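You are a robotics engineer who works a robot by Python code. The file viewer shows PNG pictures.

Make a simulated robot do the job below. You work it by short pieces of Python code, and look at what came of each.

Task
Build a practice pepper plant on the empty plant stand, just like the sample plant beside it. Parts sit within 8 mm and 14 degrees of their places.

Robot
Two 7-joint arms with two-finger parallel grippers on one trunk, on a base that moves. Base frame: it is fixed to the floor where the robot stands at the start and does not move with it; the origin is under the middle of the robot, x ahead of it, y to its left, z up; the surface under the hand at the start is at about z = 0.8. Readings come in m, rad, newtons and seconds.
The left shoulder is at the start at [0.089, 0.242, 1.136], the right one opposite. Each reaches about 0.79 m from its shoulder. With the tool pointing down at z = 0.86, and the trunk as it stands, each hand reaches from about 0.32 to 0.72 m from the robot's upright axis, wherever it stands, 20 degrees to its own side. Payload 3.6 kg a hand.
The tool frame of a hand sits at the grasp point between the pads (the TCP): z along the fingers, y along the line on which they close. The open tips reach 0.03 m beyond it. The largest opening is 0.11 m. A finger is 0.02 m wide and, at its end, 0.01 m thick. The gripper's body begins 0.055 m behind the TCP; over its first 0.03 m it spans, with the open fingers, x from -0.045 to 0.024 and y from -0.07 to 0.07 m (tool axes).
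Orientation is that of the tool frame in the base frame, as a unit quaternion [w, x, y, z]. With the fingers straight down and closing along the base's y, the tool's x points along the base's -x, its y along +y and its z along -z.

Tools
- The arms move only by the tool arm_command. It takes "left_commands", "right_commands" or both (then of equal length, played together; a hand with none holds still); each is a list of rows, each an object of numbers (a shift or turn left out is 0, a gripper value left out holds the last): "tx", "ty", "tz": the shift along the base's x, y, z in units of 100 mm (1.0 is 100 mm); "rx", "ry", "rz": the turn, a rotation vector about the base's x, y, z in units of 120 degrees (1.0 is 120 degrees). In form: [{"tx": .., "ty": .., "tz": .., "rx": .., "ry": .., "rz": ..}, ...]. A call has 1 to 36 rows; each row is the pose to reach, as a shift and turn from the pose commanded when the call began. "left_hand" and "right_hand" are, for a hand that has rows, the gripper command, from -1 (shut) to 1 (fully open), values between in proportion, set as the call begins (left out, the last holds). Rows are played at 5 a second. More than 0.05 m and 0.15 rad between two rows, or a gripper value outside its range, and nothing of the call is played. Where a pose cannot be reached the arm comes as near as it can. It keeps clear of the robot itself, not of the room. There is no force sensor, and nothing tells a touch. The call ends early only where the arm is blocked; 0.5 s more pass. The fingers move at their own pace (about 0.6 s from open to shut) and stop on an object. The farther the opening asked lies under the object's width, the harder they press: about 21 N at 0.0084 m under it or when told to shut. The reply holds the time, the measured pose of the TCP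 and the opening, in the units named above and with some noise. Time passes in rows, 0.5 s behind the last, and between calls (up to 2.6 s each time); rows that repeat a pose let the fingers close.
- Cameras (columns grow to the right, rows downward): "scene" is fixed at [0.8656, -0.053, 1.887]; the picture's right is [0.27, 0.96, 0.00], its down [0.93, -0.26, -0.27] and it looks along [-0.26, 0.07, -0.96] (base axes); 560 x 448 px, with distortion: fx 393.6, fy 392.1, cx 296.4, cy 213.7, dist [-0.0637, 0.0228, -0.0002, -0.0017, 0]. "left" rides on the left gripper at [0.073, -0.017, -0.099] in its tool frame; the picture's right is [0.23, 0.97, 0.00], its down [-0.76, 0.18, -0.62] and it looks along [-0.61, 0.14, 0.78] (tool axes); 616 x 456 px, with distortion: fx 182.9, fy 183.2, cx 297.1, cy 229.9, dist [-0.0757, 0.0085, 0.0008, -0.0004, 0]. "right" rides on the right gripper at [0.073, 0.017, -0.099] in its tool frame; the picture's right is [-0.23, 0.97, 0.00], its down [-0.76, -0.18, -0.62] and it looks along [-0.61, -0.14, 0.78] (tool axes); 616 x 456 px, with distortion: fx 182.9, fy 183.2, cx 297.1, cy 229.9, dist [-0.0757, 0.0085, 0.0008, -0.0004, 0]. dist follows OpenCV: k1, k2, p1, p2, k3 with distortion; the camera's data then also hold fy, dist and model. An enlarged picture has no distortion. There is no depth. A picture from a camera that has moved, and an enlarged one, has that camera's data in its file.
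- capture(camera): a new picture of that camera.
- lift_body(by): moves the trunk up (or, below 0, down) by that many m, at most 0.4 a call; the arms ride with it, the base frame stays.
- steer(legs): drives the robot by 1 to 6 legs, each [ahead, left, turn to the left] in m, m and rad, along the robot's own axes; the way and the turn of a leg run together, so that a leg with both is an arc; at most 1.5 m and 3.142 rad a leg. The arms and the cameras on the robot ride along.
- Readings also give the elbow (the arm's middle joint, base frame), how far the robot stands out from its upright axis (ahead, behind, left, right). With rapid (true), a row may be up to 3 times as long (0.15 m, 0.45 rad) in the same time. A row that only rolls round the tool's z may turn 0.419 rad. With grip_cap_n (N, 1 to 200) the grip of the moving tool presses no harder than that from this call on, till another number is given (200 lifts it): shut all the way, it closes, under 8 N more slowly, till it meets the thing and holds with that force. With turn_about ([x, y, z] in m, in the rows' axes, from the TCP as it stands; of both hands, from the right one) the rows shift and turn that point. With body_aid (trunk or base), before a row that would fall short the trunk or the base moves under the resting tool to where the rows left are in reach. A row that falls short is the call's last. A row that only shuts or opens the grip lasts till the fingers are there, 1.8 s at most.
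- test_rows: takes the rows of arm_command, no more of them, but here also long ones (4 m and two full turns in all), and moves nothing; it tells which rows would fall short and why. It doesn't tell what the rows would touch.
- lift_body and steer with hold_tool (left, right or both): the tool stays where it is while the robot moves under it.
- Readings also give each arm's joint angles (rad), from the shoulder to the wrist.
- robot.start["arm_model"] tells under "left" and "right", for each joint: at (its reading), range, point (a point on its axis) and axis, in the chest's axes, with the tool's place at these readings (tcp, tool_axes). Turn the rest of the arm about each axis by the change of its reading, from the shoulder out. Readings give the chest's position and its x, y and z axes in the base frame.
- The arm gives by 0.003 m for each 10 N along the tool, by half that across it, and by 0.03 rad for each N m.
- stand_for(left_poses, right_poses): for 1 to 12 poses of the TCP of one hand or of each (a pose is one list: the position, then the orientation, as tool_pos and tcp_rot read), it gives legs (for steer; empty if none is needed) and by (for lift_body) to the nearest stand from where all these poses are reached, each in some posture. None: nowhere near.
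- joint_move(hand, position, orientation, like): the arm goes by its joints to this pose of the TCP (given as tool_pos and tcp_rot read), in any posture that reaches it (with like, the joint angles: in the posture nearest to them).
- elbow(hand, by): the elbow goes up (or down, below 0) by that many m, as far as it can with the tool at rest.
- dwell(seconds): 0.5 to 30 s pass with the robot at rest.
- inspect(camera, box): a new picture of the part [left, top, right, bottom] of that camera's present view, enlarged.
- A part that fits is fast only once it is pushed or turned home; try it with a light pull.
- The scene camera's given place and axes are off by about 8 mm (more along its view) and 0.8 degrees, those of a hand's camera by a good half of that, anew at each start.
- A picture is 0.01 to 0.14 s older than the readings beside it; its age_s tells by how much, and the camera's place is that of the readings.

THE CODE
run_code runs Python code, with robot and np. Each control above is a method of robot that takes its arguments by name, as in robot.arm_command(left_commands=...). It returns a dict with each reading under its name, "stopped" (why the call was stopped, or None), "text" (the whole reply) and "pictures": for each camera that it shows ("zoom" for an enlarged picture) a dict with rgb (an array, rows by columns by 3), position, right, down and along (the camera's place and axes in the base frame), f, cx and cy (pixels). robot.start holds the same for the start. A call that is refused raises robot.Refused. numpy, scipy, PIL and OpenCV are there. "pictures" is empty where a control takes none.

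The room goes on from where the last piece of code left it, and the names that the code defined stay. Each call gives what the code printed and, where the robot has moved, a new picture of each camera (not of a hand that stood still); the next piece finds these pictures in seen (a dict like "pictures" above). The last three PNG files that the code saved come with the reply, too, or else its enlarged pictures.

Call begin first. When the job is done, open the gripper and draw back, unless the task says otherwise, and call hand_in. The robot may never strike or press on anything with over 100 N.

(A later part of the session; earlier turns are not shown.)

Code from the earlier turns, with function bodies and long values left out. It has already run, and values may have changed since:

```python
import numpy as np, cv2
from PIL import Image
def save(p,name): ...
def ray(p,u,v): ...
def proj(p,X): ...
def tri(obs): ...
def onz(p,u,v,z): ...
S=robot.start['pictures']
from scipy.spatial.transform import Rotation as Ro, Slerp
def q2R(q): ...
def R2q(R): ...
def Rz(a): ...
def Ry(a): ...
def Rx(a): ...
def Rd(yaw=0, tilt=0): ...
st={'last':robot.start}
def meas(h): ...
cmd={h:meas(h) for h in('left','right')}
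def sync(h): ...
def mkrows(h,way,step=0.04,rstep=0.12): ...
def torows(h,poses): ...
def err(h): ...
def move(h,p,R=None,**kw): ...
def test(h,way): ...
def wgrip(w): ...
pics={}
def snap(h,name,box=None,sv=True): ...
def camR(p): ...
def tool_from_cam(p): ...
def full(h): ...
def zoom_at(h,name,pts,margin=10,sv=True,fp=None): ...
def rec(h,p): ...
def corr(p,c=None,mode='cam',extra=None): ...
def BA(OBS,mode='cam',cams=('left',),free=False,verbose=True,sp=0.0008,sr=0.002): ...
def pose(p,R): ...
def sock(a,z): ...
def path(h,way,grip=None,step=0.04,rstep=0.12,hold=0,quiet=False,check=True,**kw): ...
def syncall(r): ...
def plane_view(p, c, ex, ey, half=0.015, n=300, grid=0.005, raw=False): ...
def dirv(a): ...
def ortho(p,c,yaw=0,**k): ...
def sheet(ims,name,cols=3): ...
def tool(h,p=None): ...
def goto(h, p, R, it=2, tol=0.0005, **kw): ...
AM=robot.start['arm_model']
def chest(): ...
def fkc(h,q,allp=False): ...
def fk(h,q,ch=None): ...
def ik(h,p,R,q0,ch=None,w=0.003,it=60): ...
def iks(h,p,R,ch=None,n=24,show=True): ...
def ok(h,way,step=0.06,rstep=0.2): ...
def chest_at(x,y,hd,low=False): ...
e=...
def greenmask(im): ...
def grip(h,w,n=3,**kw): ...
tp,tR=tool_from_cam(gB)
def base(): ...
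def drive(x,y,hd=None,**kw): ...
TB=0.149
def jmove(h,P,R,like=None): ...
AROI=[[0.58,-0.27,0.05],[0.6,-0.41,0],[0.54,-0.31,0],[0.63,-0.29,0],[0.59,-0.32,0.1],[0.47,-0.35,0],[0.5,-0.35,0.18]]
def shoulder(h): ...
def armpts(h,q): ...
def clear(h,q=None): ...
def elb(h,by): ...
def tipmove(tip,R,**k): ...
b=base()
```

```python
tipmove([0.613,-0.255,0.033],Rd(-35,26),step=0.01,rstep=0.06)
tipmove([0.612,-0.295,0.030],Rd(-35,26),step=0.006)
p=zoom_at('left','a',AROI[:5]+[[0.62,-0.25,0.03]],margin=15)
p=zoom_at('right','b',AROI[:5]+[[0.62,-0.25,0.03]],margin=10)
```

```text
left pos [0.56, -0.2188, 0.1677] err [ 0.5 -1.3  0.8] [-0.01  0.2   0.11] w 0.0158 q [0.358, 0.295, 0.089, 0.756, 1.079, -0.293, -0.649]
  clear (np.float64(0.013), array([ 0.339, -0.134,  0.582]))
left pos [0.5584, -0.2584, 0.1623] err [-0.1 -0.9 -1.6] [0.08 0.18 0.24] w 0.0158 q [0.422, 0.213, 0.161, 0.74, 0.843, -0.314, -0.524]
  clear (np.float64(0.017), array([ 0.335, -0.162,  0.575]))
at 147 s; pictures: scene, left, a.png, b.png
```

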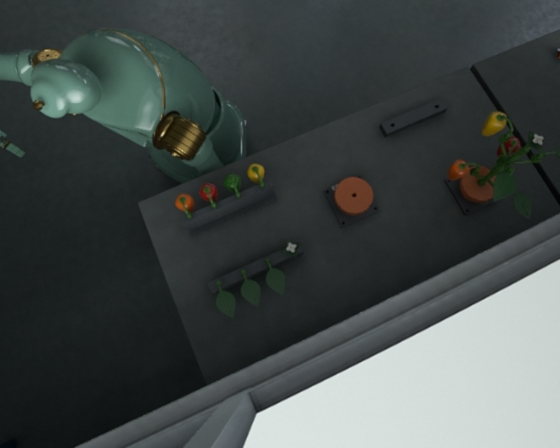

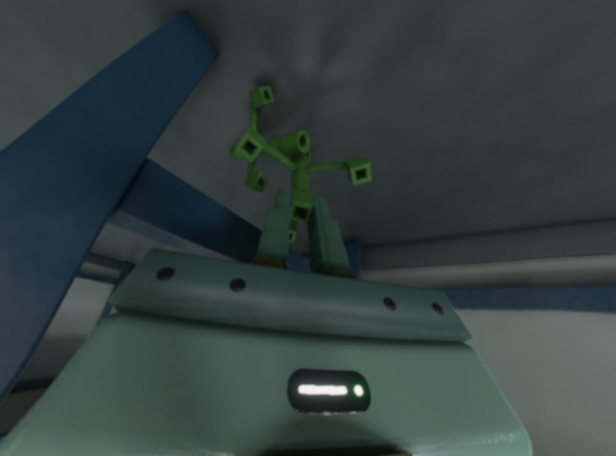

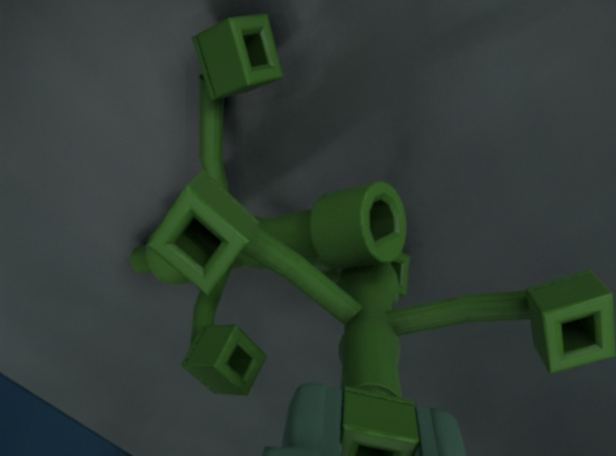

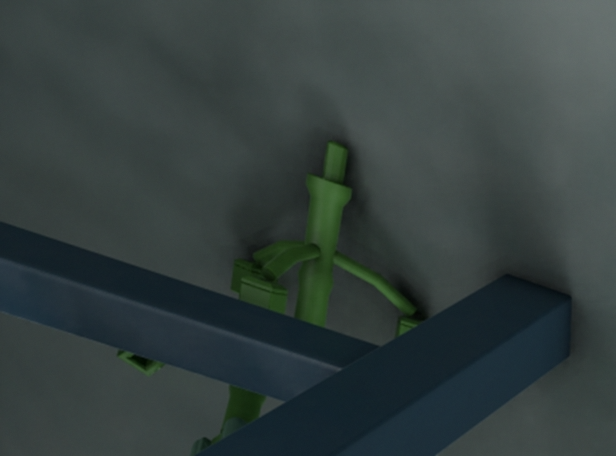

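```python
tipmove([0.613,-0.255,0.035],Rd(-35,26),step=0.008)
tipmove([0.57,-0.225,0.07],Rd(-20,23),step=0.015)
tipmove([0.50,-0.22,0.10],Rd(-20,20),step=0.02)
drive(-0.30,-0.244)
elb('left',-0.2)
sh=shoulder('left'); print(sh)
move('left',[sh[0]+0.13,sh[1]-0.06,0.30],Rd(-20,25))
p=snap('left','a',[0,100,300,330])
p=snap('right','b',[0,0,616,300])
```

```text
left pos [0.5589, -0.2178, 0.17] err [-0.6 -0.3  1.1] [0.08 0.18 0.24] w 0.0158 q [0.346, 0.298, 0.089, 0.778, 1.052, -0.3, -0.613]
  clear (np.float64(0.014), array([ 0.337, -0.13 ,  0.583]))
left pos [0.515, -0.2058, 0.2073] err [-0.3 -0.7  0.1] [-0.24  0.08 -0.15] w 0.0158 q [0.166, -0.002, 0.492, 1.244, 0.499, -0.613, -0.096]
  clear (np.float64(0.049), array([ 0.236, -0.144,  0.58 ]))
left pos [0.4509, -0.2026, 0.2418] err [-1.2 -0.   1.8] [-0.3  -0.06  0.42] w 0.0158 q [-0.042, -0.089, 0.419, 1.539, 0.419, -0.733, 0.101]
  clear (np.float64(0.061), array([ 0.174, -0.122,  0.605]))
base [-0.3016, -0.246, -0.789] stopped None stands out [0.567, 0.309, 0.418, 0.567]
[ 0.01244621 -0.2207603   0.87896495]
left pos [0.1418, -0.2782, 0.2981] err [-0.6  2.6 -1.9] [ 0.08  0.36 -0.29] w 0.0158 q [-0.18, -0.044, 0.091, 1.831, 0.04, -0.826, 0.674]
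at 156 s; pictures: scene, right, left, a.png, b.png
```

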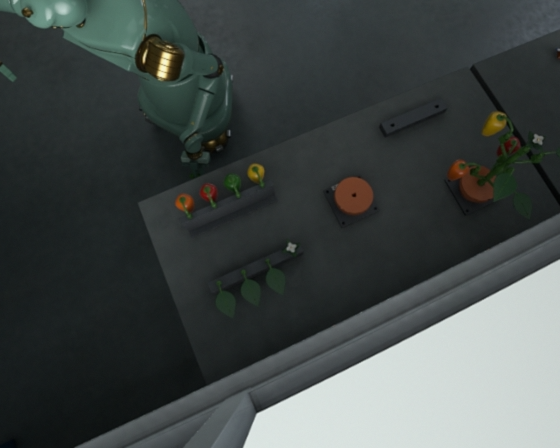

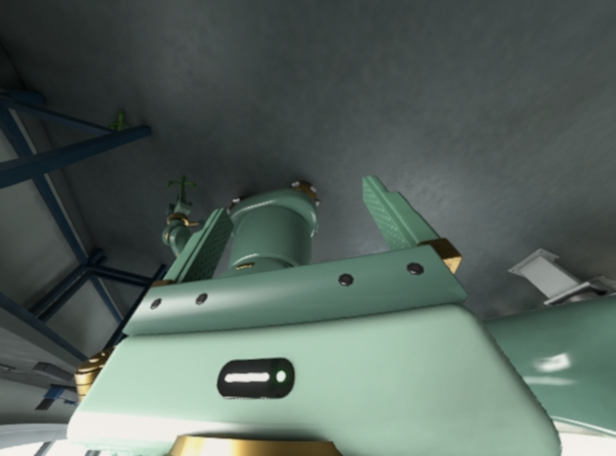

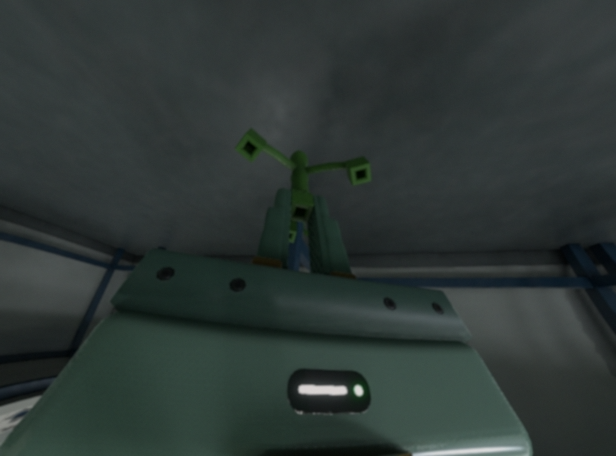

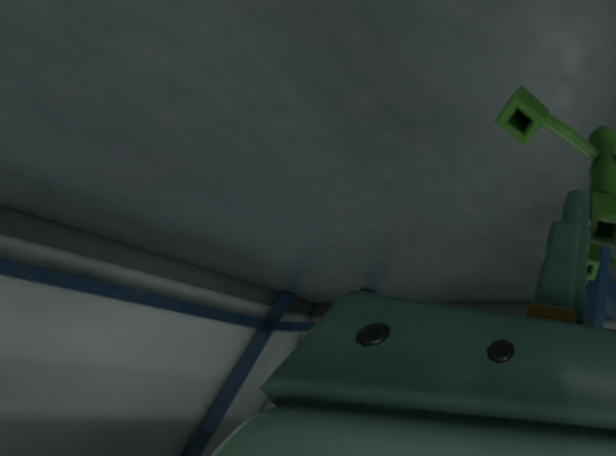

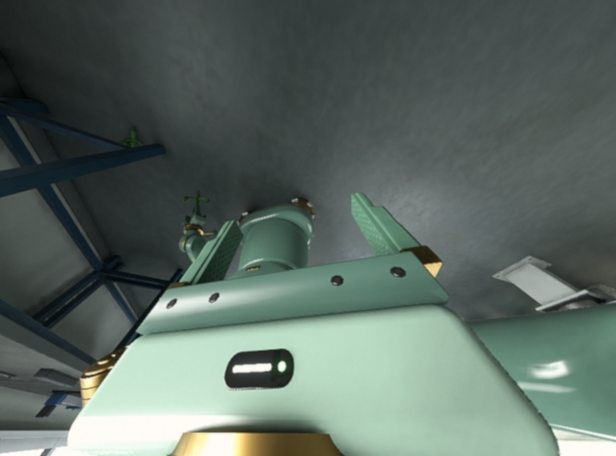

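```python
shR=shoulder('right'); print(shR, st['last']['right_joint angles'])
hd=np.degrees(base()[2])
PR=np.r_[shR[:2],0.36]+dirv(hd)*0.16+dirv(hd-90)*0.02
sols=iks('right',PR,Rd(hd,35))
```

```text
[-0.33118246 -0.56225398  0.87923107] [2.4, 1.054, -1.253, 2.248, -2.032, 2.452, 0.396]
  q [ 0.03  0.83 -0.74  2.03 -0.25 -0.99  1.63] margin 0.49 elbow [-0.55 -0.65  0.67]
  q [ 0.39  0.98 -1.22  2.03  2.28  1.16 -1.78] margin 0.49 elbow [-0.52 -0.72  0.68]
  q [ 0.54  1.01 -1.41  2.03 -0.21 -1.22  2.11] margin 0.49 elbow [-0.5  -0.74  0.69]
  q [-0.28  0.13 -0.03  2.03  0.16 -0.69  0.33] margin 0.49 elbow [-0.51 -0.44  0.65]
at 156 s; pictures: none, as the robot has not moved
```

```python
jmove('right',PR,Rd(hd,35),like=[-0.2,0.35,-0.1,2.03,0,-0.8,1.0])
drive(-0.30,-0.50,5)
print(st['last']['text'])
w0=snap('right','W0')
```

```text
right jm [-0.2329, -0.6895, 0.3602] err [-0.3  0.4  0.2] [0.21 0.01 0.02] q [-0.232, 0.443, -0.258, 2.023, -0.094, -0.749, 0.906] w 0.11 stopped None
base [-0.2976, -0.5069, 0.08] stopped None stands out [0.389, 0.292, 0.342, 0.438]
t: 165.3
left_tool_pos: [0.0117, -0.1846, 0.2988]
left_tcp_rot: [0.21, -0.251, 0.943, 0.056]
left_gripper_width: 0.0158
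left_joint angles: [-0.182, -0.045, 0.091, 1.826, 0.028, -0.813, 0.674]
left_elbow: [-0.2981, -0.2712, 0.6265]
right_tool_pos: [0.0851, -0.735, 0.3594]
right_tcp_rot: [0.3, -0.038, 0.953, 0.012]
right_gripper_width: 0.11
right_joint angles: [-0.229, 0.442, -0.26, 2.021, -0.093, -0.752, 0.906]
right_elbow: [-0.2492, -0.8662, 0.6538]
trunk travel left (down, up): [-0.003, 0.76]
robot x, y, heading: [-0.2976, -0.5069, 0.08]
stands out: [0.389, 0.292, 0.342, 0.438]
chest position: [-0.1135, -0.4869, 0.8898]
chest axes: [[0.856, 0.0679, -0.5125], [-0.0791, 0.9969, 0.0], [0.5109, 0.0405, 0.8587]]
at 165 s; pictures: scene, right, left, W0.png
```

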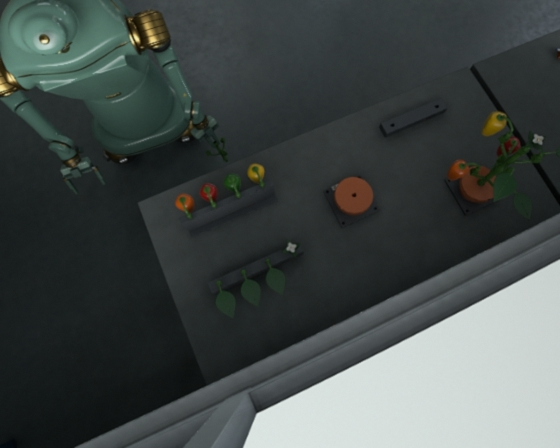

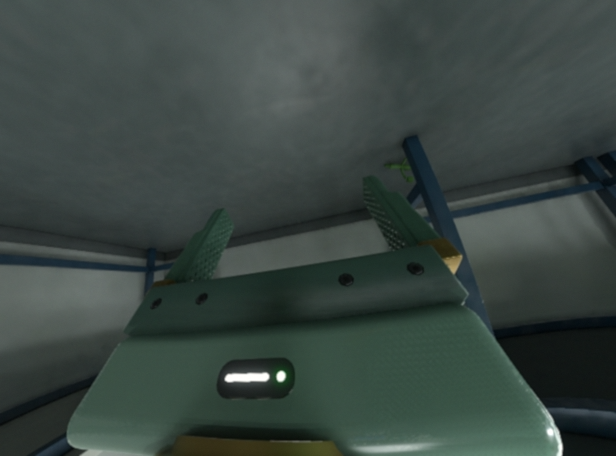

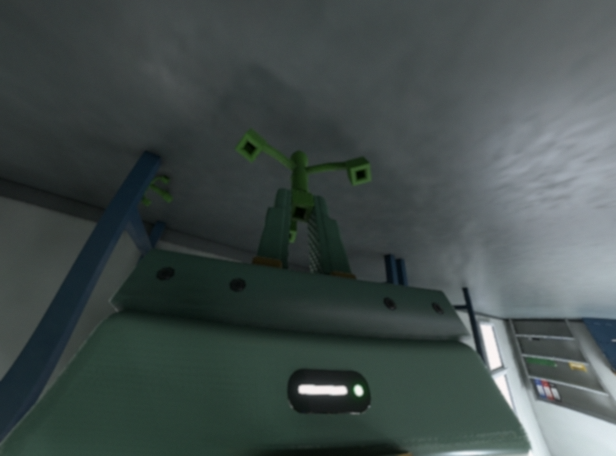

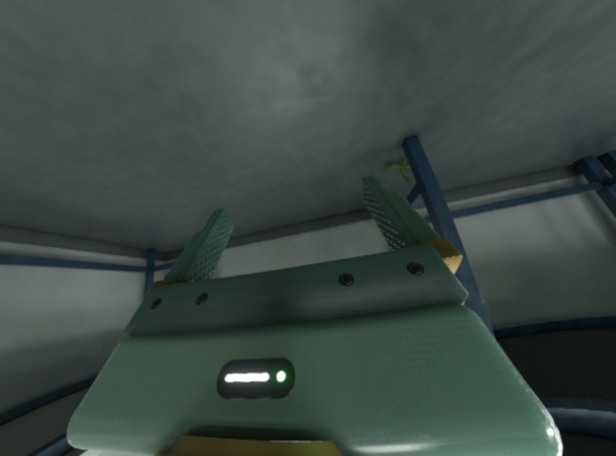

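```python
g=corr(pics['W0'])
print('wall',[onz(g,*uv,0) for uv in[(240,236),(300,222),(360,209),(450,191),(570,166)]])
print('side',[onz(g,*uv,0) for uv in[(2,226),(80,238),(151,249)]])
print('leg',onz(g,404,142,0),onz(g,418,137,0))
sc=corr(S['scene']); 
e=[onz(sc,*uv,0.8) for uv in[(139,202),(172,294),(205,385),(472,67),(354,196)]]; print(e, onz(sc,354,196,0.86))
```

```text
wall [array([ 1.185 , -1.2267,  0.    ]), array([ 1.0984, -0.7785,  0.    ]), array([ 1.0398, -0.3967, -0.    ]), array([0.9782, 0.1378, 0.    ]), array([0.8759, 0.8125, 0.    ])]
side [array([ 0.4747, -2.0847,  0.    ]), array([ 0.7386, -2.0266,  0.    ]), array([ 1.144 , -1.9302,  0.    ])]
leg [ 0.4786 -0.3661  0.    ] [ 0.4637 -0.325   0.    ]
Traceback (most recent call last):
  File "code59", line 6, in <module>
    sc=corr(S['scene']);
  File "code12", line 16, in corr
    c=CAL[p['cam']] if c is None else c
          ~^^^^^^^
KeyError: 'cam'
at 165 s; pictures: none, as the robot has not moved
```

```python
def Rl(yaw,head,tilt): return Ro.from_rotvec(-np.radians(tilt)*dirv(head+90)).as_matrix()@Rd(yaw)
print(Rl(75,135,30)[:,2], Rd(135,30)[:,2])
b=base()
move('left',[b[0]+0.27,b[1]+0.25,0.30],Rd(20,15))
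move('right',[b[0]+0.32,b[1]-0.20,0.36],Rd(20,25))
drive(-0.25,-0.83,9)
drive(0.45,-0.82)
print(shoulder('left'),st['last']['left_tool_pos'],st['last']['left_elbow'],st['last']['right_tool_pos'])
```

```text
[-0.35355339  0.35355339 -0.8660254 ] [-0.35355339  0.35355339 -0.8660254 ]
left pos [-0.0296, -0.2565, 0.2989] err [-2.   0.4 -1.1] [-0.02 -0.16 -0.27] w 0.0158 q [-0.265, -0.054, -0.056, 1.883, 0.063, -0.97, 0.628]
right pos [0.0213, -0.7077, 0.3606] err [-1.1 -0.8  0.6] [-0.03  0.03 -0.19] w 0.11 q [-0.276, 0.586, -0.403, 2.107, 0.061, -0.881, 0.771]
base [-0.2546, -0.8258, 0.162] stopped None stands out [0.365, 0.298, 0.299, 0.478]
base [0.4441, -0.8175, 0.163] stopped None stands out [0.365, 0.328, 0.298, 0.479]
[ 0.60518996 -0.54765962  0.87955107] [0.6914, -0.5506, 0.2978] [0.4063, -0.6008, 0.6427] [0.783, -0.9949, 0.3601]
at 177 s; pictures: scene, right, left
```

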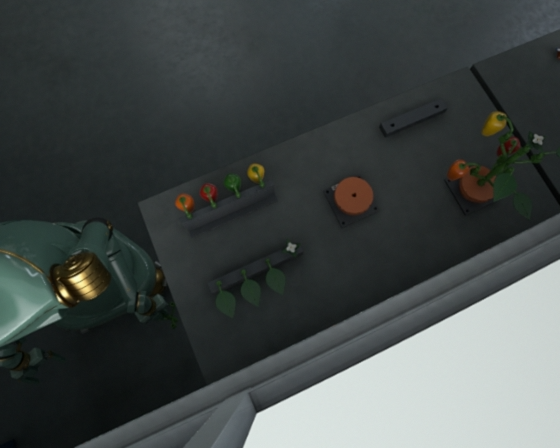

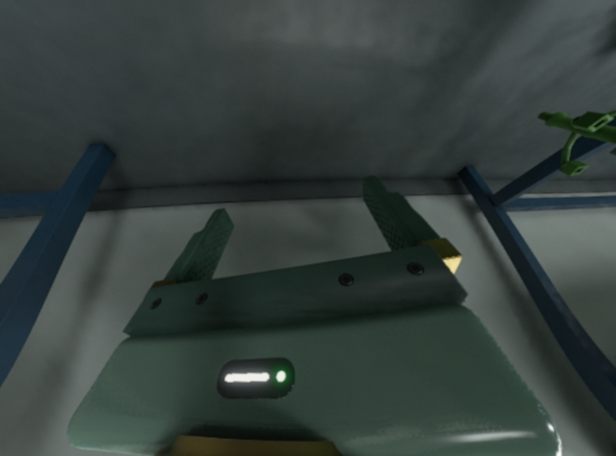

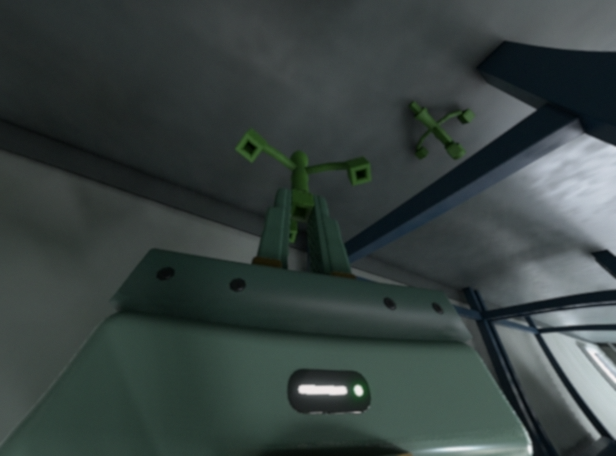

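```python
g=corr(full('right')); print('nb leg',onz(g,116,155,0),onz(g,103,142,0),'own back leg',onz(g,459,176,0),'wall',onz(g,300,182,0), 'elbow',st['last']['right_elbow'],shoulder('right'))
AR2=AROI[:5]+[[0.49,-0.37,0],[0.5,-0.36,0.18],[0.66,-0.33,0.18]]
p=zoom_at('left','G0',AR2,margin=8)
move('left',[0.70,-0.50,0.24],Rl(75,135,15),step=0.02)
p=zoom_at('left','G1',AR2,margin=8)
print(st['last']['left_elbow'])
```

```text
nb leg [ 1.0666 -1.3831  0.    ] [ 1.0266 -1.392  -0.    ] own back leg [ 1.0065 -0.2666  0.    ] wall [ 1.1263 -0.8689  0.    ] elbow [0.5386, -1.2145, 0.6792] [ 0.68490262 -1.02443704  0.87940605]
left pos [0.7005, -0.5013, 0.2405] err [ 0.5 -1.3  0.5] [ 0.19  0.04 -0.26] w 0.0158 q [0.087, -0.087, 0.065, 1.529, 0.12, -1.449, 1.59]
[0.5013, -0.5914, 0.5877]
at 180 s; pictures: scene, left, G0.png, G1.png
```

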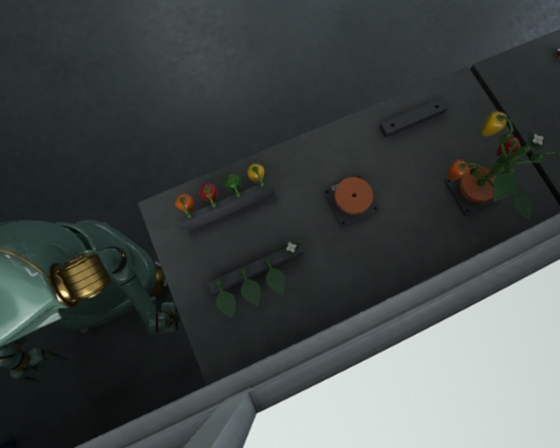

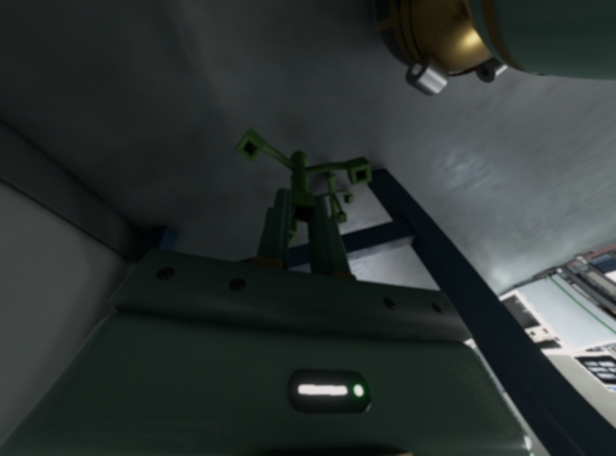

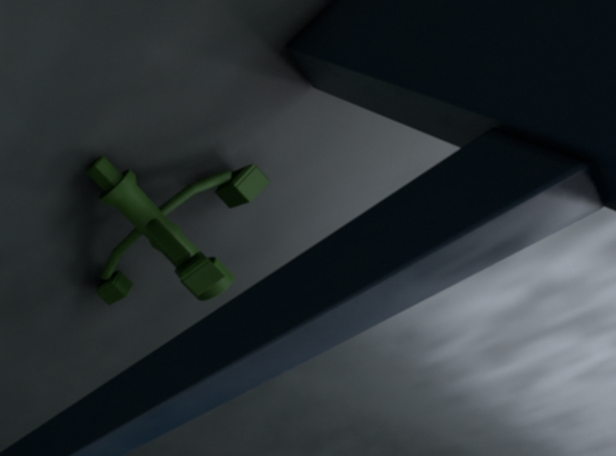

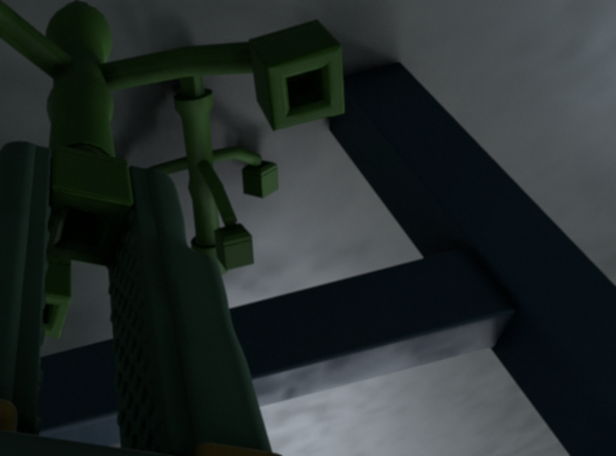

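```python
g0,g1=corr(pics['G0']),corr(pics['G1'])
for n,a,b_ in[('bo',(497,128),(460,250)),('to',(586,165),(514,310)),('ti',(603,207),(493,348)),('up',(205,277),(236,248)),('s1',(243,186),(261,179)),('flange',(117,187),(195,96))]:
    print(n,tri([(g0,*a),(g1,*b_)]))
print('leg',onz(g0,286,50,0),onz(g0,315,86,0),'peg',onz(g0,98,164,0.004),'s2',onz(g0,114,288,0.012),'s2 arm',onz(g0,112,258,0.01),onz(g0,135,233,0.016))
print('wheel',onz(corr(full('left')),430,92,0.02))
```

```text
bo (array([ 0.4913, -0.3574,  0.1368]), [np.float64(0.1), np.float64(0.1)])
to (array([ 0.4956, -0.3639,  0.1802]), [np.float64(0.6), np.float64(0.6)])
ti (array([ 0.4909, -0.3356,  0.1804]), [np.float64(0.1), np.float64(0.1)])
up (array([ 0.5814, -0.3244,  0.0865]), [np.float64(1.9), np.float64(1.9)])
s1 (array([ 0.5341, -0.3079,  0.0129]), [np.float64(0.2), np.float64(0.2)])
flange (array([ 0.5896, -0.378 ,  0.0154]), [np.float64(1.2), np.float64(1.2)])
leg [ 0.4941 -0.3662  0.    ] [ 0.4873 -0.3313  0.    ] peg [ 0.5909 -0.3949  0.004 ] s2 [ 0.6249 -0.2948  0.012 ] s2 arm [ 0.6145 -0.3218  0.01  ] [ 0.5949 -0.3333  0.016 ]
wheel [ 0.4377 -0.5268  0.02  ]
at 180 s; pictures: none, as the robot has not moved
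```

```python
def seg(a,b,r,n=8): return [(np.array(a,float)+(np.array(b,float)-np.array(a,float))*t,r) for t in np.linspace(0,1,n)]
Bm=seg([0,0,0.02],[0,0,0.122],0.008,14)+[(np.array([0,0,0.127]),0.0095)]+seg([0,0,0.135],[0,0,0.144],0.0058,3)
for a in(180,60,-60):
    d=dirv(a); Bm+=seg([0,0,0.091],d*0.03+[0,0,0.083],0.003,5)+seg(d*0.03+[0,0,0.083],d*0.052+[0,0,0.064],0.003,5)+seg(d*0.052+[0,0,0.056],d*0.052+[0,0,0.05],0.0115,2)
Hm=[]
for x in(-0.01,0.01):
    for y in(-1,1): Hm+=seg([x,y*0.018,0.028],[x,y*0.018,0.0],0.001,4)+seg([x,y*0.024,0.0],[x,y*0.03,-0.055],0.001,6)
for x in(-0.045,0.024):
    for z in(-0.055,-0.085): Hm+=seg([x,-0.07,z],[x,0.07,z],0.001,9)
Hm+=[(np.array([0.073,-0.017,-0.105]),0.025)]
def stemA(Pp,Tp,socks):
    Pp,Tp=np.array(Pp),np.array(Tp); u=(Tp-Pp)/np.linalg.norm(Tp-Pp)
    M=seg(Pp+u*0.016,Tp-u*0.02,0.008,14)+seg(Tp-u*0.016,Tp-u*0.006,0.0115,3)
    for s in socks:
        d=np.array(s)-Pp; d-=u*(d@u); d/=np.linalg.norm(d)
        M+=seg(Pp+u*0.05,Pp+u*0.06+d*0.03,0.003,6)+seg(Pp+u*0.06+d*0.03,Pp+u*0.081+d*0.052,0.003,6)+seg(np.array(s)-u*0.012,np.array(s)-u*0.006,0.0105,2)
    return M
Am=stemA((0.592,-0.396,0.003),(0.577,-0.273,0.051),[(0.537,-0.301,0.014),(0.627,-0.291,0.013),(0.586,-0.322,0.087)])
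def world(M,p,R): return np.array([p+R@x for x,r in M]),np.array([r for x,r in M])
def dbar(X,r):
    v=(X[:,1]-(-0.362+0.156*(X[:,0]-0.493)))*0.988
    dy=np.maximum(np.maximum(-v,v-0.027),0); dz=np.maximum(np.maximum(0.137-X[:,2],X[:,2]-0.181),0)
    return (np.hypot(dy,dz)-r).min()
AX,Ar=world(Am,np.zeros(3),np.eye(3))
def chk(tip,R):
    p=np.array(tip)-TB*R[:,2]; X,r=world(Bm,p,R); H,hr=world(Hm,p,R)
    D=np.linalg.norm(X[:,None]-AX[None],axis=2)-r[:,None]-Ar[None]; i,j=np.unravel_index(D.argmin(),D.shape)
    return 'bar B %.0f hand %.0f | A %.1f (B%d,A%d) wrist %s'%(dbar(X,r)*1e3,dbar(H,hr)*1e3,D.min()*1e3,i,j,(p-0.19*R[:,2]).round(3))
for R,nm in[(Rl(75,135,30),'75,135,30'),(Rl(60,120,33),'60,120,33'),(Rl(70,120,36),'70,120,36'),(Rl(85,135,36),'85,135,36')]:
    print(nm)
    for tip in[(0.625,-0.345,0.027),(0.612,-0.325,0.027),(0.604,-0.311,0.027),(0.604,-0.311,0.016),(0.604,-0.311,0.009),(0.604,-0.318,0.009),(0.604,-0.323,0.009)]: print('  ',tip,chk(tip,R))
```

```text
75,135,30
   (0.625, -0.345, 0.027) bar B -0 hand 37 | A 21.2 (B17,A36) wrist [ 0.745 -0.465  0.321]
   (0.612, -0.325, 0.027) bar B -0 hand 15 | A 12.1 (B17,A38) wrist [ 0.732 -0.445  0.321]
   (0.604, -0.311, 0.027) bar B 4 hand 0 | A 5.0 (B34,A57) wrist [ 0.724 -0.431  0.321]
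   (0.604, -0.311, 0.016) bar B 13 hand 4 | A 2.8 (B34,A57) wrist [ 0.724 -0.431  0.31 ]
   (0.604, -0.311, 0.009) bar B 17 hand 6 | A 3.4 (B36,A57) wrist [ 0.724 -0.431  0.303]
   (0.604, -0.318, 0.009) bar B 18 hand 12 | A 2.0 (B16,A38) wrist [ 0.724 -0.438  0.303]
   (0.604, -0.323, 0.009) bar B 18 hand 17 | A -0.0 (B17,A38) wrist [ 0.724 -0.443  0.303]
60,120,33
   (0.625, -0.345, 0.027) bar B 10 hand 48 | A 21.2 (B17,A36) wrist [ 0.717 -0.505  0.311]
   (0.612, -0.325, 0.027) bar B 1 hand 26 | A 12.0 (B17,A38) wrist [ 0.704 -0.485  0.311]
   (0.604, -0.311, 0.027) bar B 1 hand 11 | A 1.3 (B34,A57) wrist [ 0.696 -0.471  0.311]
   (0.604, -0.311, 0.016) bar B 12 hand 14 | A -0.6 (B34,A57) wrist [ 0.696 -0.471  0.3  ]
   (0.604, -0.311, 0.009) bar B 19 hand 18 | A -0.1 (B34,A54) wrist [ 0.696 -0.471  0.293]
   (0.604, -0.318, 0.009) bar B 19 hand 23 | A 1.9 (B16,A38) wrist [ 0.696 -0.478  0.293]
   (0.604, -0.323, 0.009) bar B 19 hand 28 | A -0.3 (B16,A36) wrist [ 0.696 -0.483  0.293]
70,120,36
   (0.625, -0.345, 0.027) bar B 9 hand 55 | A 21.2 (B17,A36) wrist [ 0.725 -0.518  0.301]
   (0.612, -0.325, 0.027) bar B -1 hand 33 | A 11.8 (B17,A38) wrist [ 0.712 -0.498  0.301]
   (0.604, -0.311, 0.027) bar B -1 hand 18 | A 6.7 (B34,A57) wrist [ 0.704 -0.484  0.301]
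   (0.604, -0.311, 0.016) bar B 10 hand 21 | A 5.7 (B34,A54) wrist [ 0.704 -0.484  0.29 ]
   (0.604, -0.311, 0.009) bar B 17 hand 25 | A 3.6 (B34,A53) wrist [ 0.704 -0.484  0.283]
   (0.604, -0.318, 0.009) bar B 17 hand 31 | A 1.4 (B16,A38) wrist [ 0.704 -0.491  0.283]
   (0.604, -0.323, 0.009) bar B 17 hand 35 | A -0.8 (B16,A36) wrist [ 0.704 -0.496  0.283]
85,135,36
   (0.625, -0.345, 0.027) bar B 0 hand 49 | A 21.3 (B17,A36) wrist [ 0.766 -0.486  0.301]
   (0.612, -0.325, 0.027) bar B -1 hand 27 | A 11.8 (B17,A38) wrist [ 0.753 -0.466  0.301]
   (0.604, -0.311, 0.027) bar B -0 hand 12 | A 10.5 (B17,A9) wrist [ 0.745 -0.452  0.301]
   (0.604, -0.311, 0.016) bar B 10 hand 16 | A 8.4 (B17,A39) wrist [ 0.745 -0.452  0.29 ]
   (0.604, -0.311, 0.009) bar B 17 hand 20 | A 4.4 (B16,A39) wrist [ 0.745 -0.452  0.283]
   (0.604, -0.318, 0.009) bar B 17 hand 26 | A 1.1 (B16,A38) wrist [ 0.745 -0.459  0.283]
   (0.604, -0.323, 0.009) bar B 17 hand 30 | A -0.7 (B16,A36) wrist [ 0.745 -0.464  0.283]
at 180 s; pictures: none, as the robot has not moved
```

```python
def clear(h,q=None):
    q=st['last'][h+'_joint angles'] if q is None else q
    W,p,R=armpts(h,q); best=9
    for a,b in((W[1],W[3]),(W[3],W[5])):
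        for t in np.linspace(0,1,30):
            X=a+(b-a)*t; i1=(X[0]-(0.344-0.156*X[1]))*0.988; i2=(X[1]-(-0.405+0.156*(X[0]-0.41)))*0.988
            for ins,z0,z1 in((0,0.76,0.80),(0.03,0.68,0.76)):
                best=min(best,np.linalg.norm([max(0,ins-i1),max(0,ins-i2),max(0,z0-X[2],X[2]-z1)])-0.048)
    return round(float(best),3),W[3].round(3)
RK=Rl(68,125,32)
move('left',[0.68,-0.54,0.22],RK,step=0.02)
drive(0.515,-0.752); print(shoulder('left'),clear('left'))
tipmove([0.66,-0.385,0.04],RK,step=0.015)
for tip in[(0.64,-0.36,0.022),(0.625,-0.345,0.021),(0.612,-0.325,0.021),(0.605,-0.313,0.02),(0.605,-0.313,0.010)]: print(tip,chk(tip,RK))
tipmove([0.64,-0.36,0.022],RK,step=0.008)
tp,tR=tool('left'); print('tip',tp+TB*tR[:,2])
p=zoom_at('left','a',AROI[:5]+[[0.66,-0.36,0.03]],margin=15)
```

```text
left pos [0.6809, -0.5397, 0.2228] err [0.9 0.3 2.8] [-0.01  0.12  0.14] w 0.0158 q [0.175, -0.087, -0.204, 1.26, -0.136, -1.6, 1.96]
base [0.5183, -0.7535, 0.169] stopped None stands out [0.383, 0.276, 0.299, 0.479]
[ 0.67617324 -0.482603    0.880353  ] (0.078, array([ 0.599, -0.529,  0.58 ]))
Traceback (most recent call last):
  File "code64", line 14, in <module>
    tipmove([0.66,-0.385,0.04],RK,step=0.015)
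    ~~~~~~~^^^^^^^^^^^^^^^^^^^^^^^^^^^^^^^^^^
  File "code53", line 19, in tipmove
    move('left',np.array(tip)-TB*R[:,2],R,**k); print('  clear',clear('left'))
    ~~~~^^^^^^^^^^^^^^^^^^^^^^^^^^^^^^^^^^^^^^
  File "code5", line 48, in move
    def move(h,p,R=None,**kw): return path(h,[(p,R)],**kw)
                                      ~~~~^^^^^^^^^^^^^^^^
  File "code17", line 9, in path
    if 'every row is in reach' not in t: raise RuntimeError(t)
                                         ^^^^^^^^^^^^^^^^^^^^^
RuntimeError: left hand would fall short: row 6 (row 6: the arm would meet the robot's body; short by 0.007 m and 0.0 rad; no clear posture reaches the last pose from here; it does with the base 0.0 m ahead and -0.1 to the left; it does with the tool turned by [-0.244, -0.105, 0.035] rad about the base axes; with body_aid the robot looks for a place from which the rows are in reach)
at 183 s; pictures: scene, right, left
```

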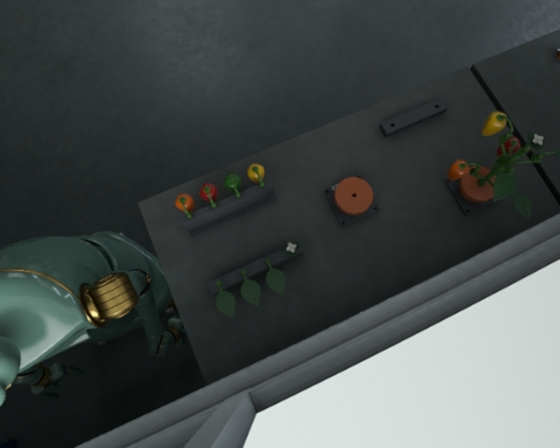

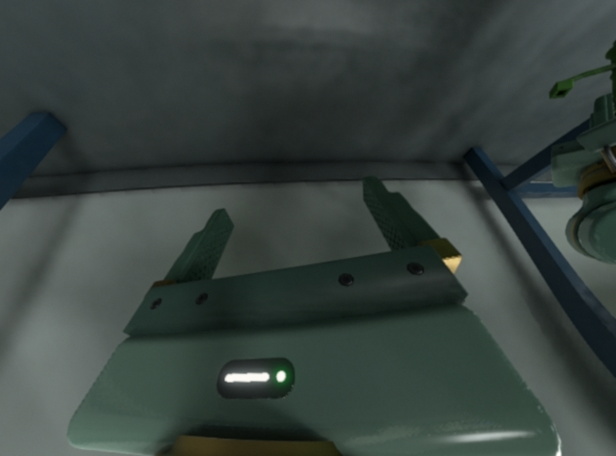

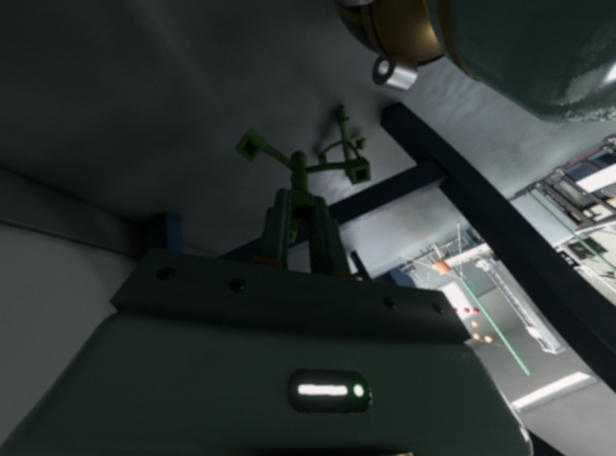

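```python
drive(0.475,-0.775); print(shoulder('left'),clear('left'))
def tips(lst,R): return [(np.array(t)-TB*R[:,2],R) for t in lst]
for R,nm in[(Rl(68,125,32),'a'),(Rl(72,130,30),'b'),(Rl(80,130,30),'c')]:
    W=[(0.66,-0.37,0.05),(0.64,-0.35,0.022),(0.622,-0.335,0.021),(0.605,-0.313,0.02),(0.605,-0.313,0.010),(0.605,-0.335,0.010)]
    print(nm); test('left',tips(W,R))
    for t in W: print('  ',t,chk(t,R))
```

```text
base [0.4748, -0.7758, 0.165] stopped None stands out [0.383, 0.318, 0.299, 0.479]
[ 0.63085478 -0.50340298  0.88051049] (0.091, array([ 0.554, -0.55 ,  0.58 ]))
a
every row is in reach
   (0.66, -0.37, 0.05) bar B 26 hand 75 | A 67.5 (B17,A50) wrist [ 0.763 -0.517  0.337]
   (0.64, -0.35, 0.022) bar B 12 hand 52 | A 31.2 (B17,A36) wrist [ 0.743 -0.497  0.309]
   (0.622, -0.335, 0.021) bar B 6 hand 35 | A 11.2 (B17,A36) wrist [ 0.725 -0.482  0.308]
   (0.605, -0.313, 0.02) bar B 7 hand 11 | A 3.6 (B34,A57) wrist [ 0.708 -0.46   0.307]
   (0.605, -0.313, 0.01) bar B 17 hand 16 | A 3.8 (B34,A54) wrist [ 0.708 -0.46   0.297]
   (0.605, -0.335, 0.01) bar B 17 hand 35 | A -6.6 (B17,A35) wrist [ 0.708 -0.482  0.297]
b
every row is in reach
   (0.66, -0.37, 0.05) bar B 19 hand 70 | A 67.5 (B17,A50) wrist [ 0.769 -0.5    0.344]
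   (0.64, -0.35, 0.022) bar B 7 hand 47 | A 31.2 (B17,A36) wrist [ 0.749 -0.48   0.316]
   (0.622, -0.335, 0.021) bar B 5 hand 29 | A 11.3 (B17,A36) wrist [ 0.731 -0.465  0.315]
   (0.605, -0.313, 0.02) bar B 7 hand 5 | A 3.3 (B34,A57) wrist [ 0.714 -0.443  0.314]
   (0.605, -0.313, 0.01) bar B 16 hand 10 | A 4.3 (B36,A57) wrist [ 0.714 -0.443  0.304]
   (0.605, -0.335, 0.01) bar B 16 hand 29 | A -6.6 (B17,A35) wrist [ 0.714 -0.465  0.304]
c
every row is in reach
   (0.66, -0.37, 0.05) bar B 17 hand 71 | A 67.5 (B17,A50) wrist [ 0.769 -0.5    0.344]
   (0.64, -0.35, 0.022) bar B 3 hand 49 | A 31.2 (B17,A36) wrist [ 0.749 -0.48   0.316]
   (0.622, -0.335, 0.021) bar B 2 hand 31 | A 11.3 (B17,A36) wrist [ 0.731 -0.465  0.315]
   (0.605, -0.313, 0.02) bar B 5 hand 7 | A 6.6 (B34,A57) wrist [ 0.714 -0.443  0.314]
   (0.605, -0.313, 0.01) bar B 14 hand 11 | A 4.4 (B17,A39) wrist [ 0.714 -0.443  0.304]
   (0.605, -0.335, 0.01) bar B 13 hand 31 | A -6.6 (B17,A35) wrist [ 0.714 -0.465  0.304]
at 184 s; pictures: scene, right, left
```

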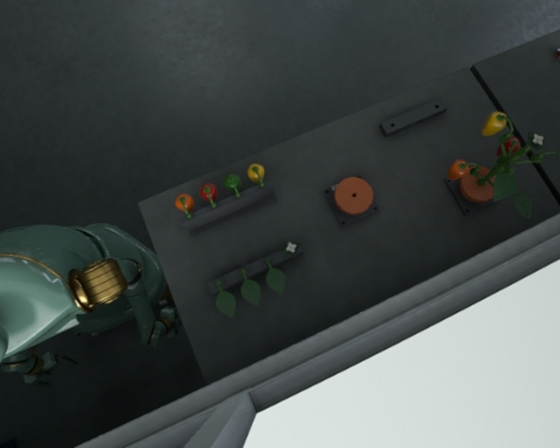

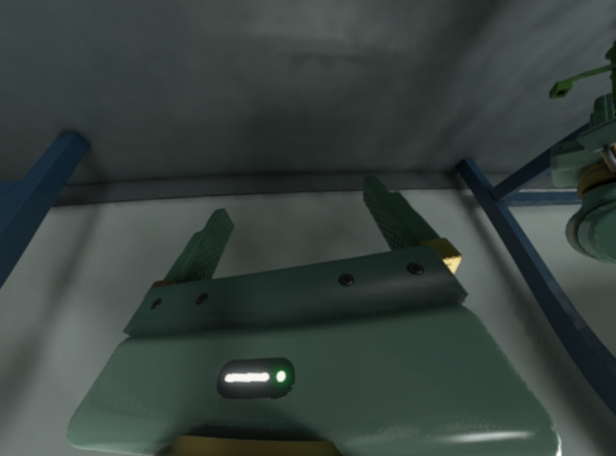

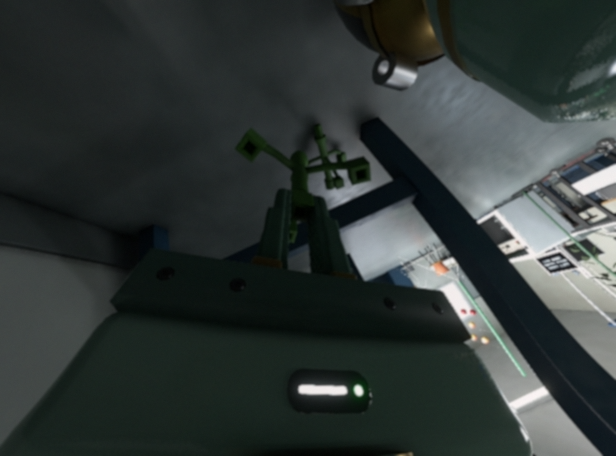

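```python
def overlay(p,pts,name,col=(255,0,0),gain=1.0):
    im=(255*np.clip(p['rgb']/255.*gain,0,1)**0.75).astype(np.uint8).copy()
    for u,v in np.atleast_2d(proj(corr(p),np.array(pts))): cv2.circle(im,(int(round(u)),int(round(v))),2,col,-1)
    Image.fromarray(im).save(name)
tipmove([0.66,-0.37,0.05],RK,step=0.012)
tipmove([0.64,-0.35,0.023],RK,step=0.008)
tp,tR=tool('left'); print('tip',tp+TB*tR[:,2])
p=zoom_at('left','a',AROI[:5]+[[0.66,-0.36,0.03]],margin=15,sv=False)
overlay(p,np.r_[AX,world(Bm,tp,tR)[0]],'a.png',gain=1.5)
```

```text
left pos [0.7061, -0.4346, 0.1761] err [ 0.8  0.1 -0.3] [-0.07 -0.03  0.04] w 0.0158 q [0.314, 0.024, -0.197, 0.963, -0.119, -1.361, 1.911]
  clear (0.083, array([ 0.59 , -0.508,  0.57 ]))
left pos [0.6841, -0.4152, 0.1492] err [-1.2 -0.5 -0.2] [-0.07 -0.03  0.04] w 0.0158 q [0.386, 0.061, -0.236, 0.737, -0.159, -1.176, 1.932]
  clear (0.078, array([ 0.61 , -0.494,  0.568]))
tip [ 0.63865779 -0.35176977  0.02078768]
at 188 s; pictures: scene, left, a.png
```

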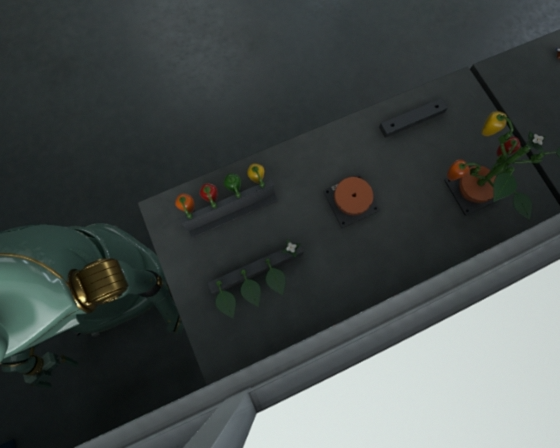

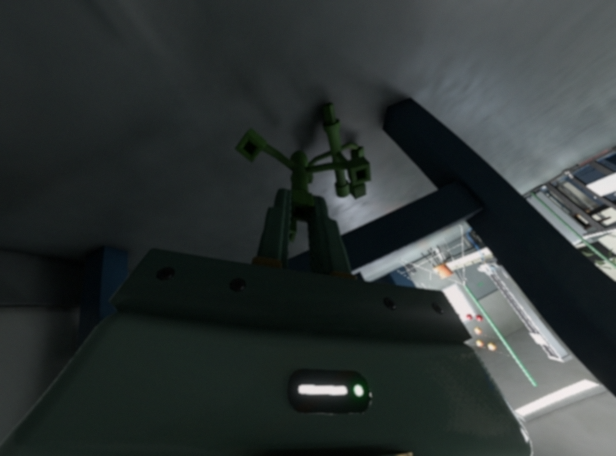

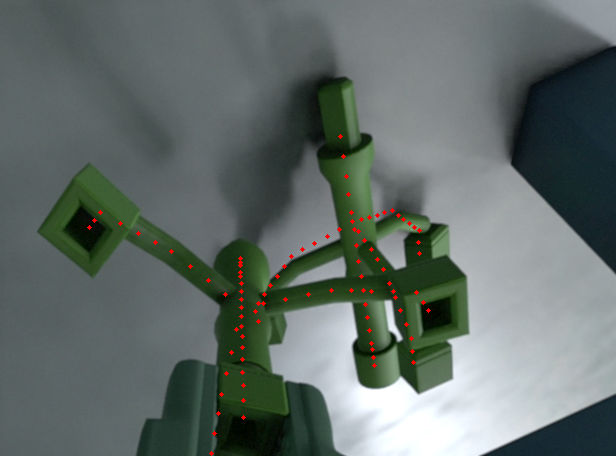

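```python
q=corr(pics['a'])
print('arm',onz(q,320,257,0.018),onz(q,290,272,0.014),'hub',onz(q,354,243,0.026),'peg',onz(q,335,83,0.005),'top',onz(q,378,375,0.05))
print('G0 arm',onz(g0,135,233,0.021),onz(g0,115,255,0.014),'hub',onz(g0,152,222,0.026))
tipmove([0.622,-0.332,0.026],RK,step=0.005)
tipmove([0.606,-0.312,0.026],RK,step=0.005)
tp,tR=tool('left'); print('tip',tp+TB*tR[:,2])
p=zoom_at('left','a',AROI[:5]+[[0.66,-0.36,0.03]],margin=15,sv=False)
overlay(p,np.r_[AX,world(Bm,tp,tR)[0]],'a.png',gain=1.5)
```

```text
arm [ 0.599  -0.3327  0.018 ] [ 0.612  -0.3256  0.014 ] hub [ 0.5871 -0.3425  0.026 ] peg [ 0.5923 -0.3992  0.005 ] top [ 0.5743 -0.2694  0.05  ]
G0 arm [ 0.5952 -0.3371  0.021 ] [ 0.6119 -0.3256  0.014 ] hub [ 0.5845 -0.3399  0.026 ]
left pos [0.6663, -0.3968, 0.1512] err [-1.  -0.1 -1.2] [-0.07 -0.03  0.04] w 0.0158 q [0.333, 0.101, -0.22, 0.796, -0.138, -1.161, 1.897]
  clear (0.073, array([ 0.592, -0.484,  0.57 ]))
left pos [0.6507, -0.3762, 0.1513] err [-0.6  0.5 -1.1] [-0.07 -0.22  0.17] w 0.0158 q [0.3, 0.141, -0.208, 0.815, -0.12, -1.122, 1.866]
  clear (0.068, array([ 0.58 , -0.473,  0.573]))
tip [ 0.60512669 -0.31198726  0.02384615]
at 191 s; pictures: scene, left, a.png
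```

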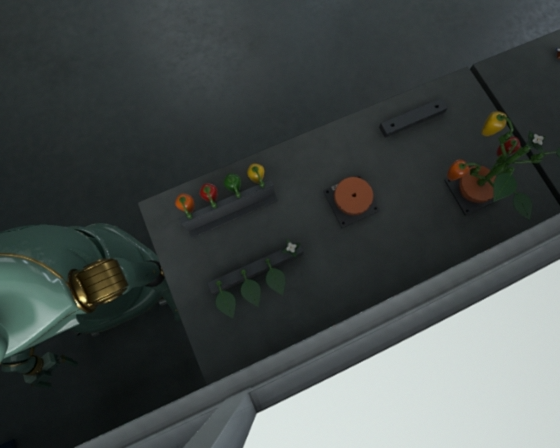

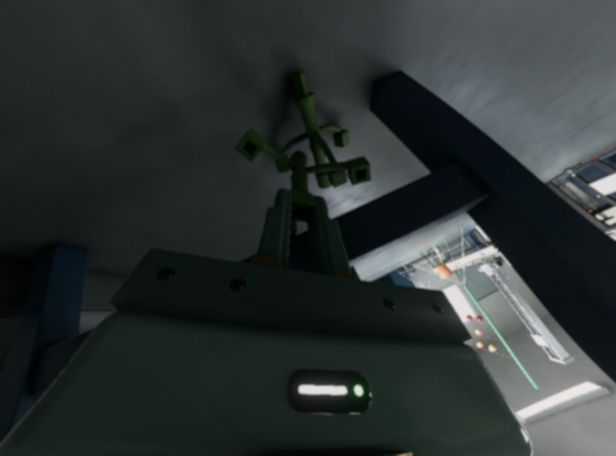

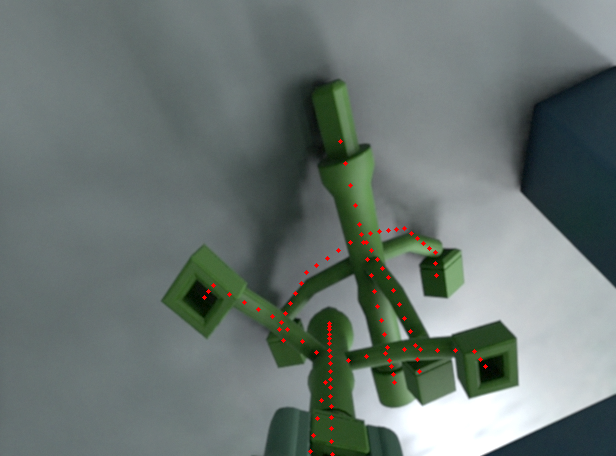

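```python
tipmove([0.604,-0.312,0.011],RK,step=0.004)
tp,tR=tool('left'); print('tip',tp+TB*tR[:,2])
p=zoom_at('left','a',AROI[:5]+[[0.66,-0.36,0.03]],margin=15,sv=False)
overlay(p,[tp+TB*tR[:,2]],'a.png',gain=1.5)
W=[(0.606,-0.345,0.011)]
test('left',tips(W,RK))
tipmove(W[0],RK,step=0.004)
p=zoom_at('left','b',AROI[:5]+[[0.66,-0.36,0.03],[0.59,-0.44,0]],margin=15,sv=False)
tp,tR=tool('left'); overlay(p,[tp+TB*tR[:,2]],'b.png',gain=1.5)
```

```text
left pos [0.649, -0.3777, 0.1362] err [-0.3 -1.  -1.2] [ 0.12 -0.09  0.17] w 0.0158 q [0.387, 0.127, -0.244, 0.621, -0.176, -1.014, 1.902]
  clear (0.07, array([ 0.608, -0.474,  0.569]))
tip [ 0.60409019 -0.31213865  0.00889438]
every row is in reach
left pos [0.6503, -0.4094, 0.1373] err [-1.   0.3 -0.1] [-0.04 -0.03  0.11] w 0.0158 q [0.361, 0.075, -0.244, 0.665, -0.213, -1.073, 1.957]
  clear (0.077, array([ 0.602, -0.491,  0.569]))
at 194 s; pictures: scene, left, a.png, b.png
```

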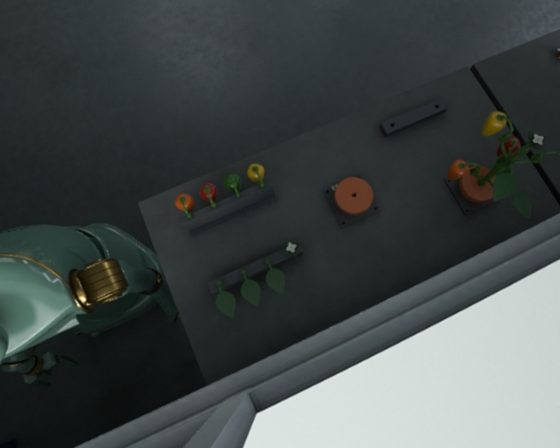

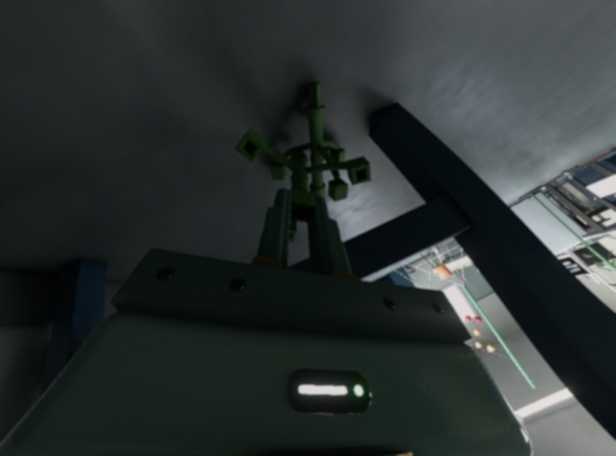

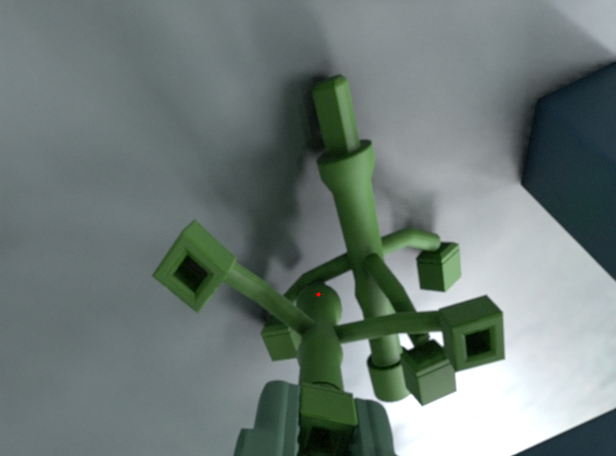

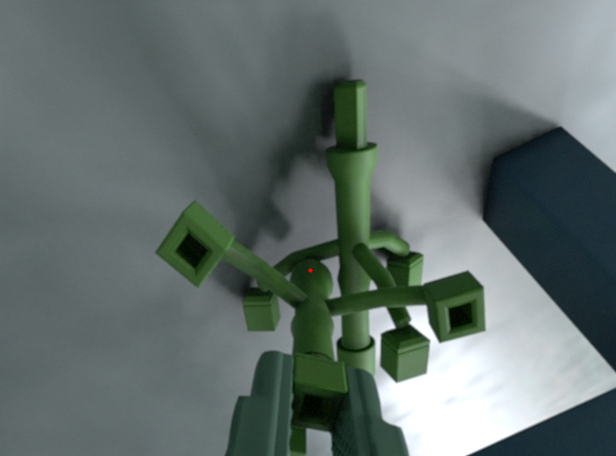

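```python
b=base(); drive(b[0]-0.01,b[1]-0.07)
p=snap('left','a',[220,50,420,220],sv=False); overlay(p,[[0,0,0]],'a.png',gain=1.5)
print(tool('left')[0], st['last']['right_elbow'])
```

```text
base [0.4627, -0.847, 0.17] stopped None stands out [0.365, 0.327, 0.359, 0.479]
[ 0.64185951 -0.48063212  0.13713244] [0.5562, -1.2422, 0.6756]
at 195 s; pictures: scene, right, left, a.png
```

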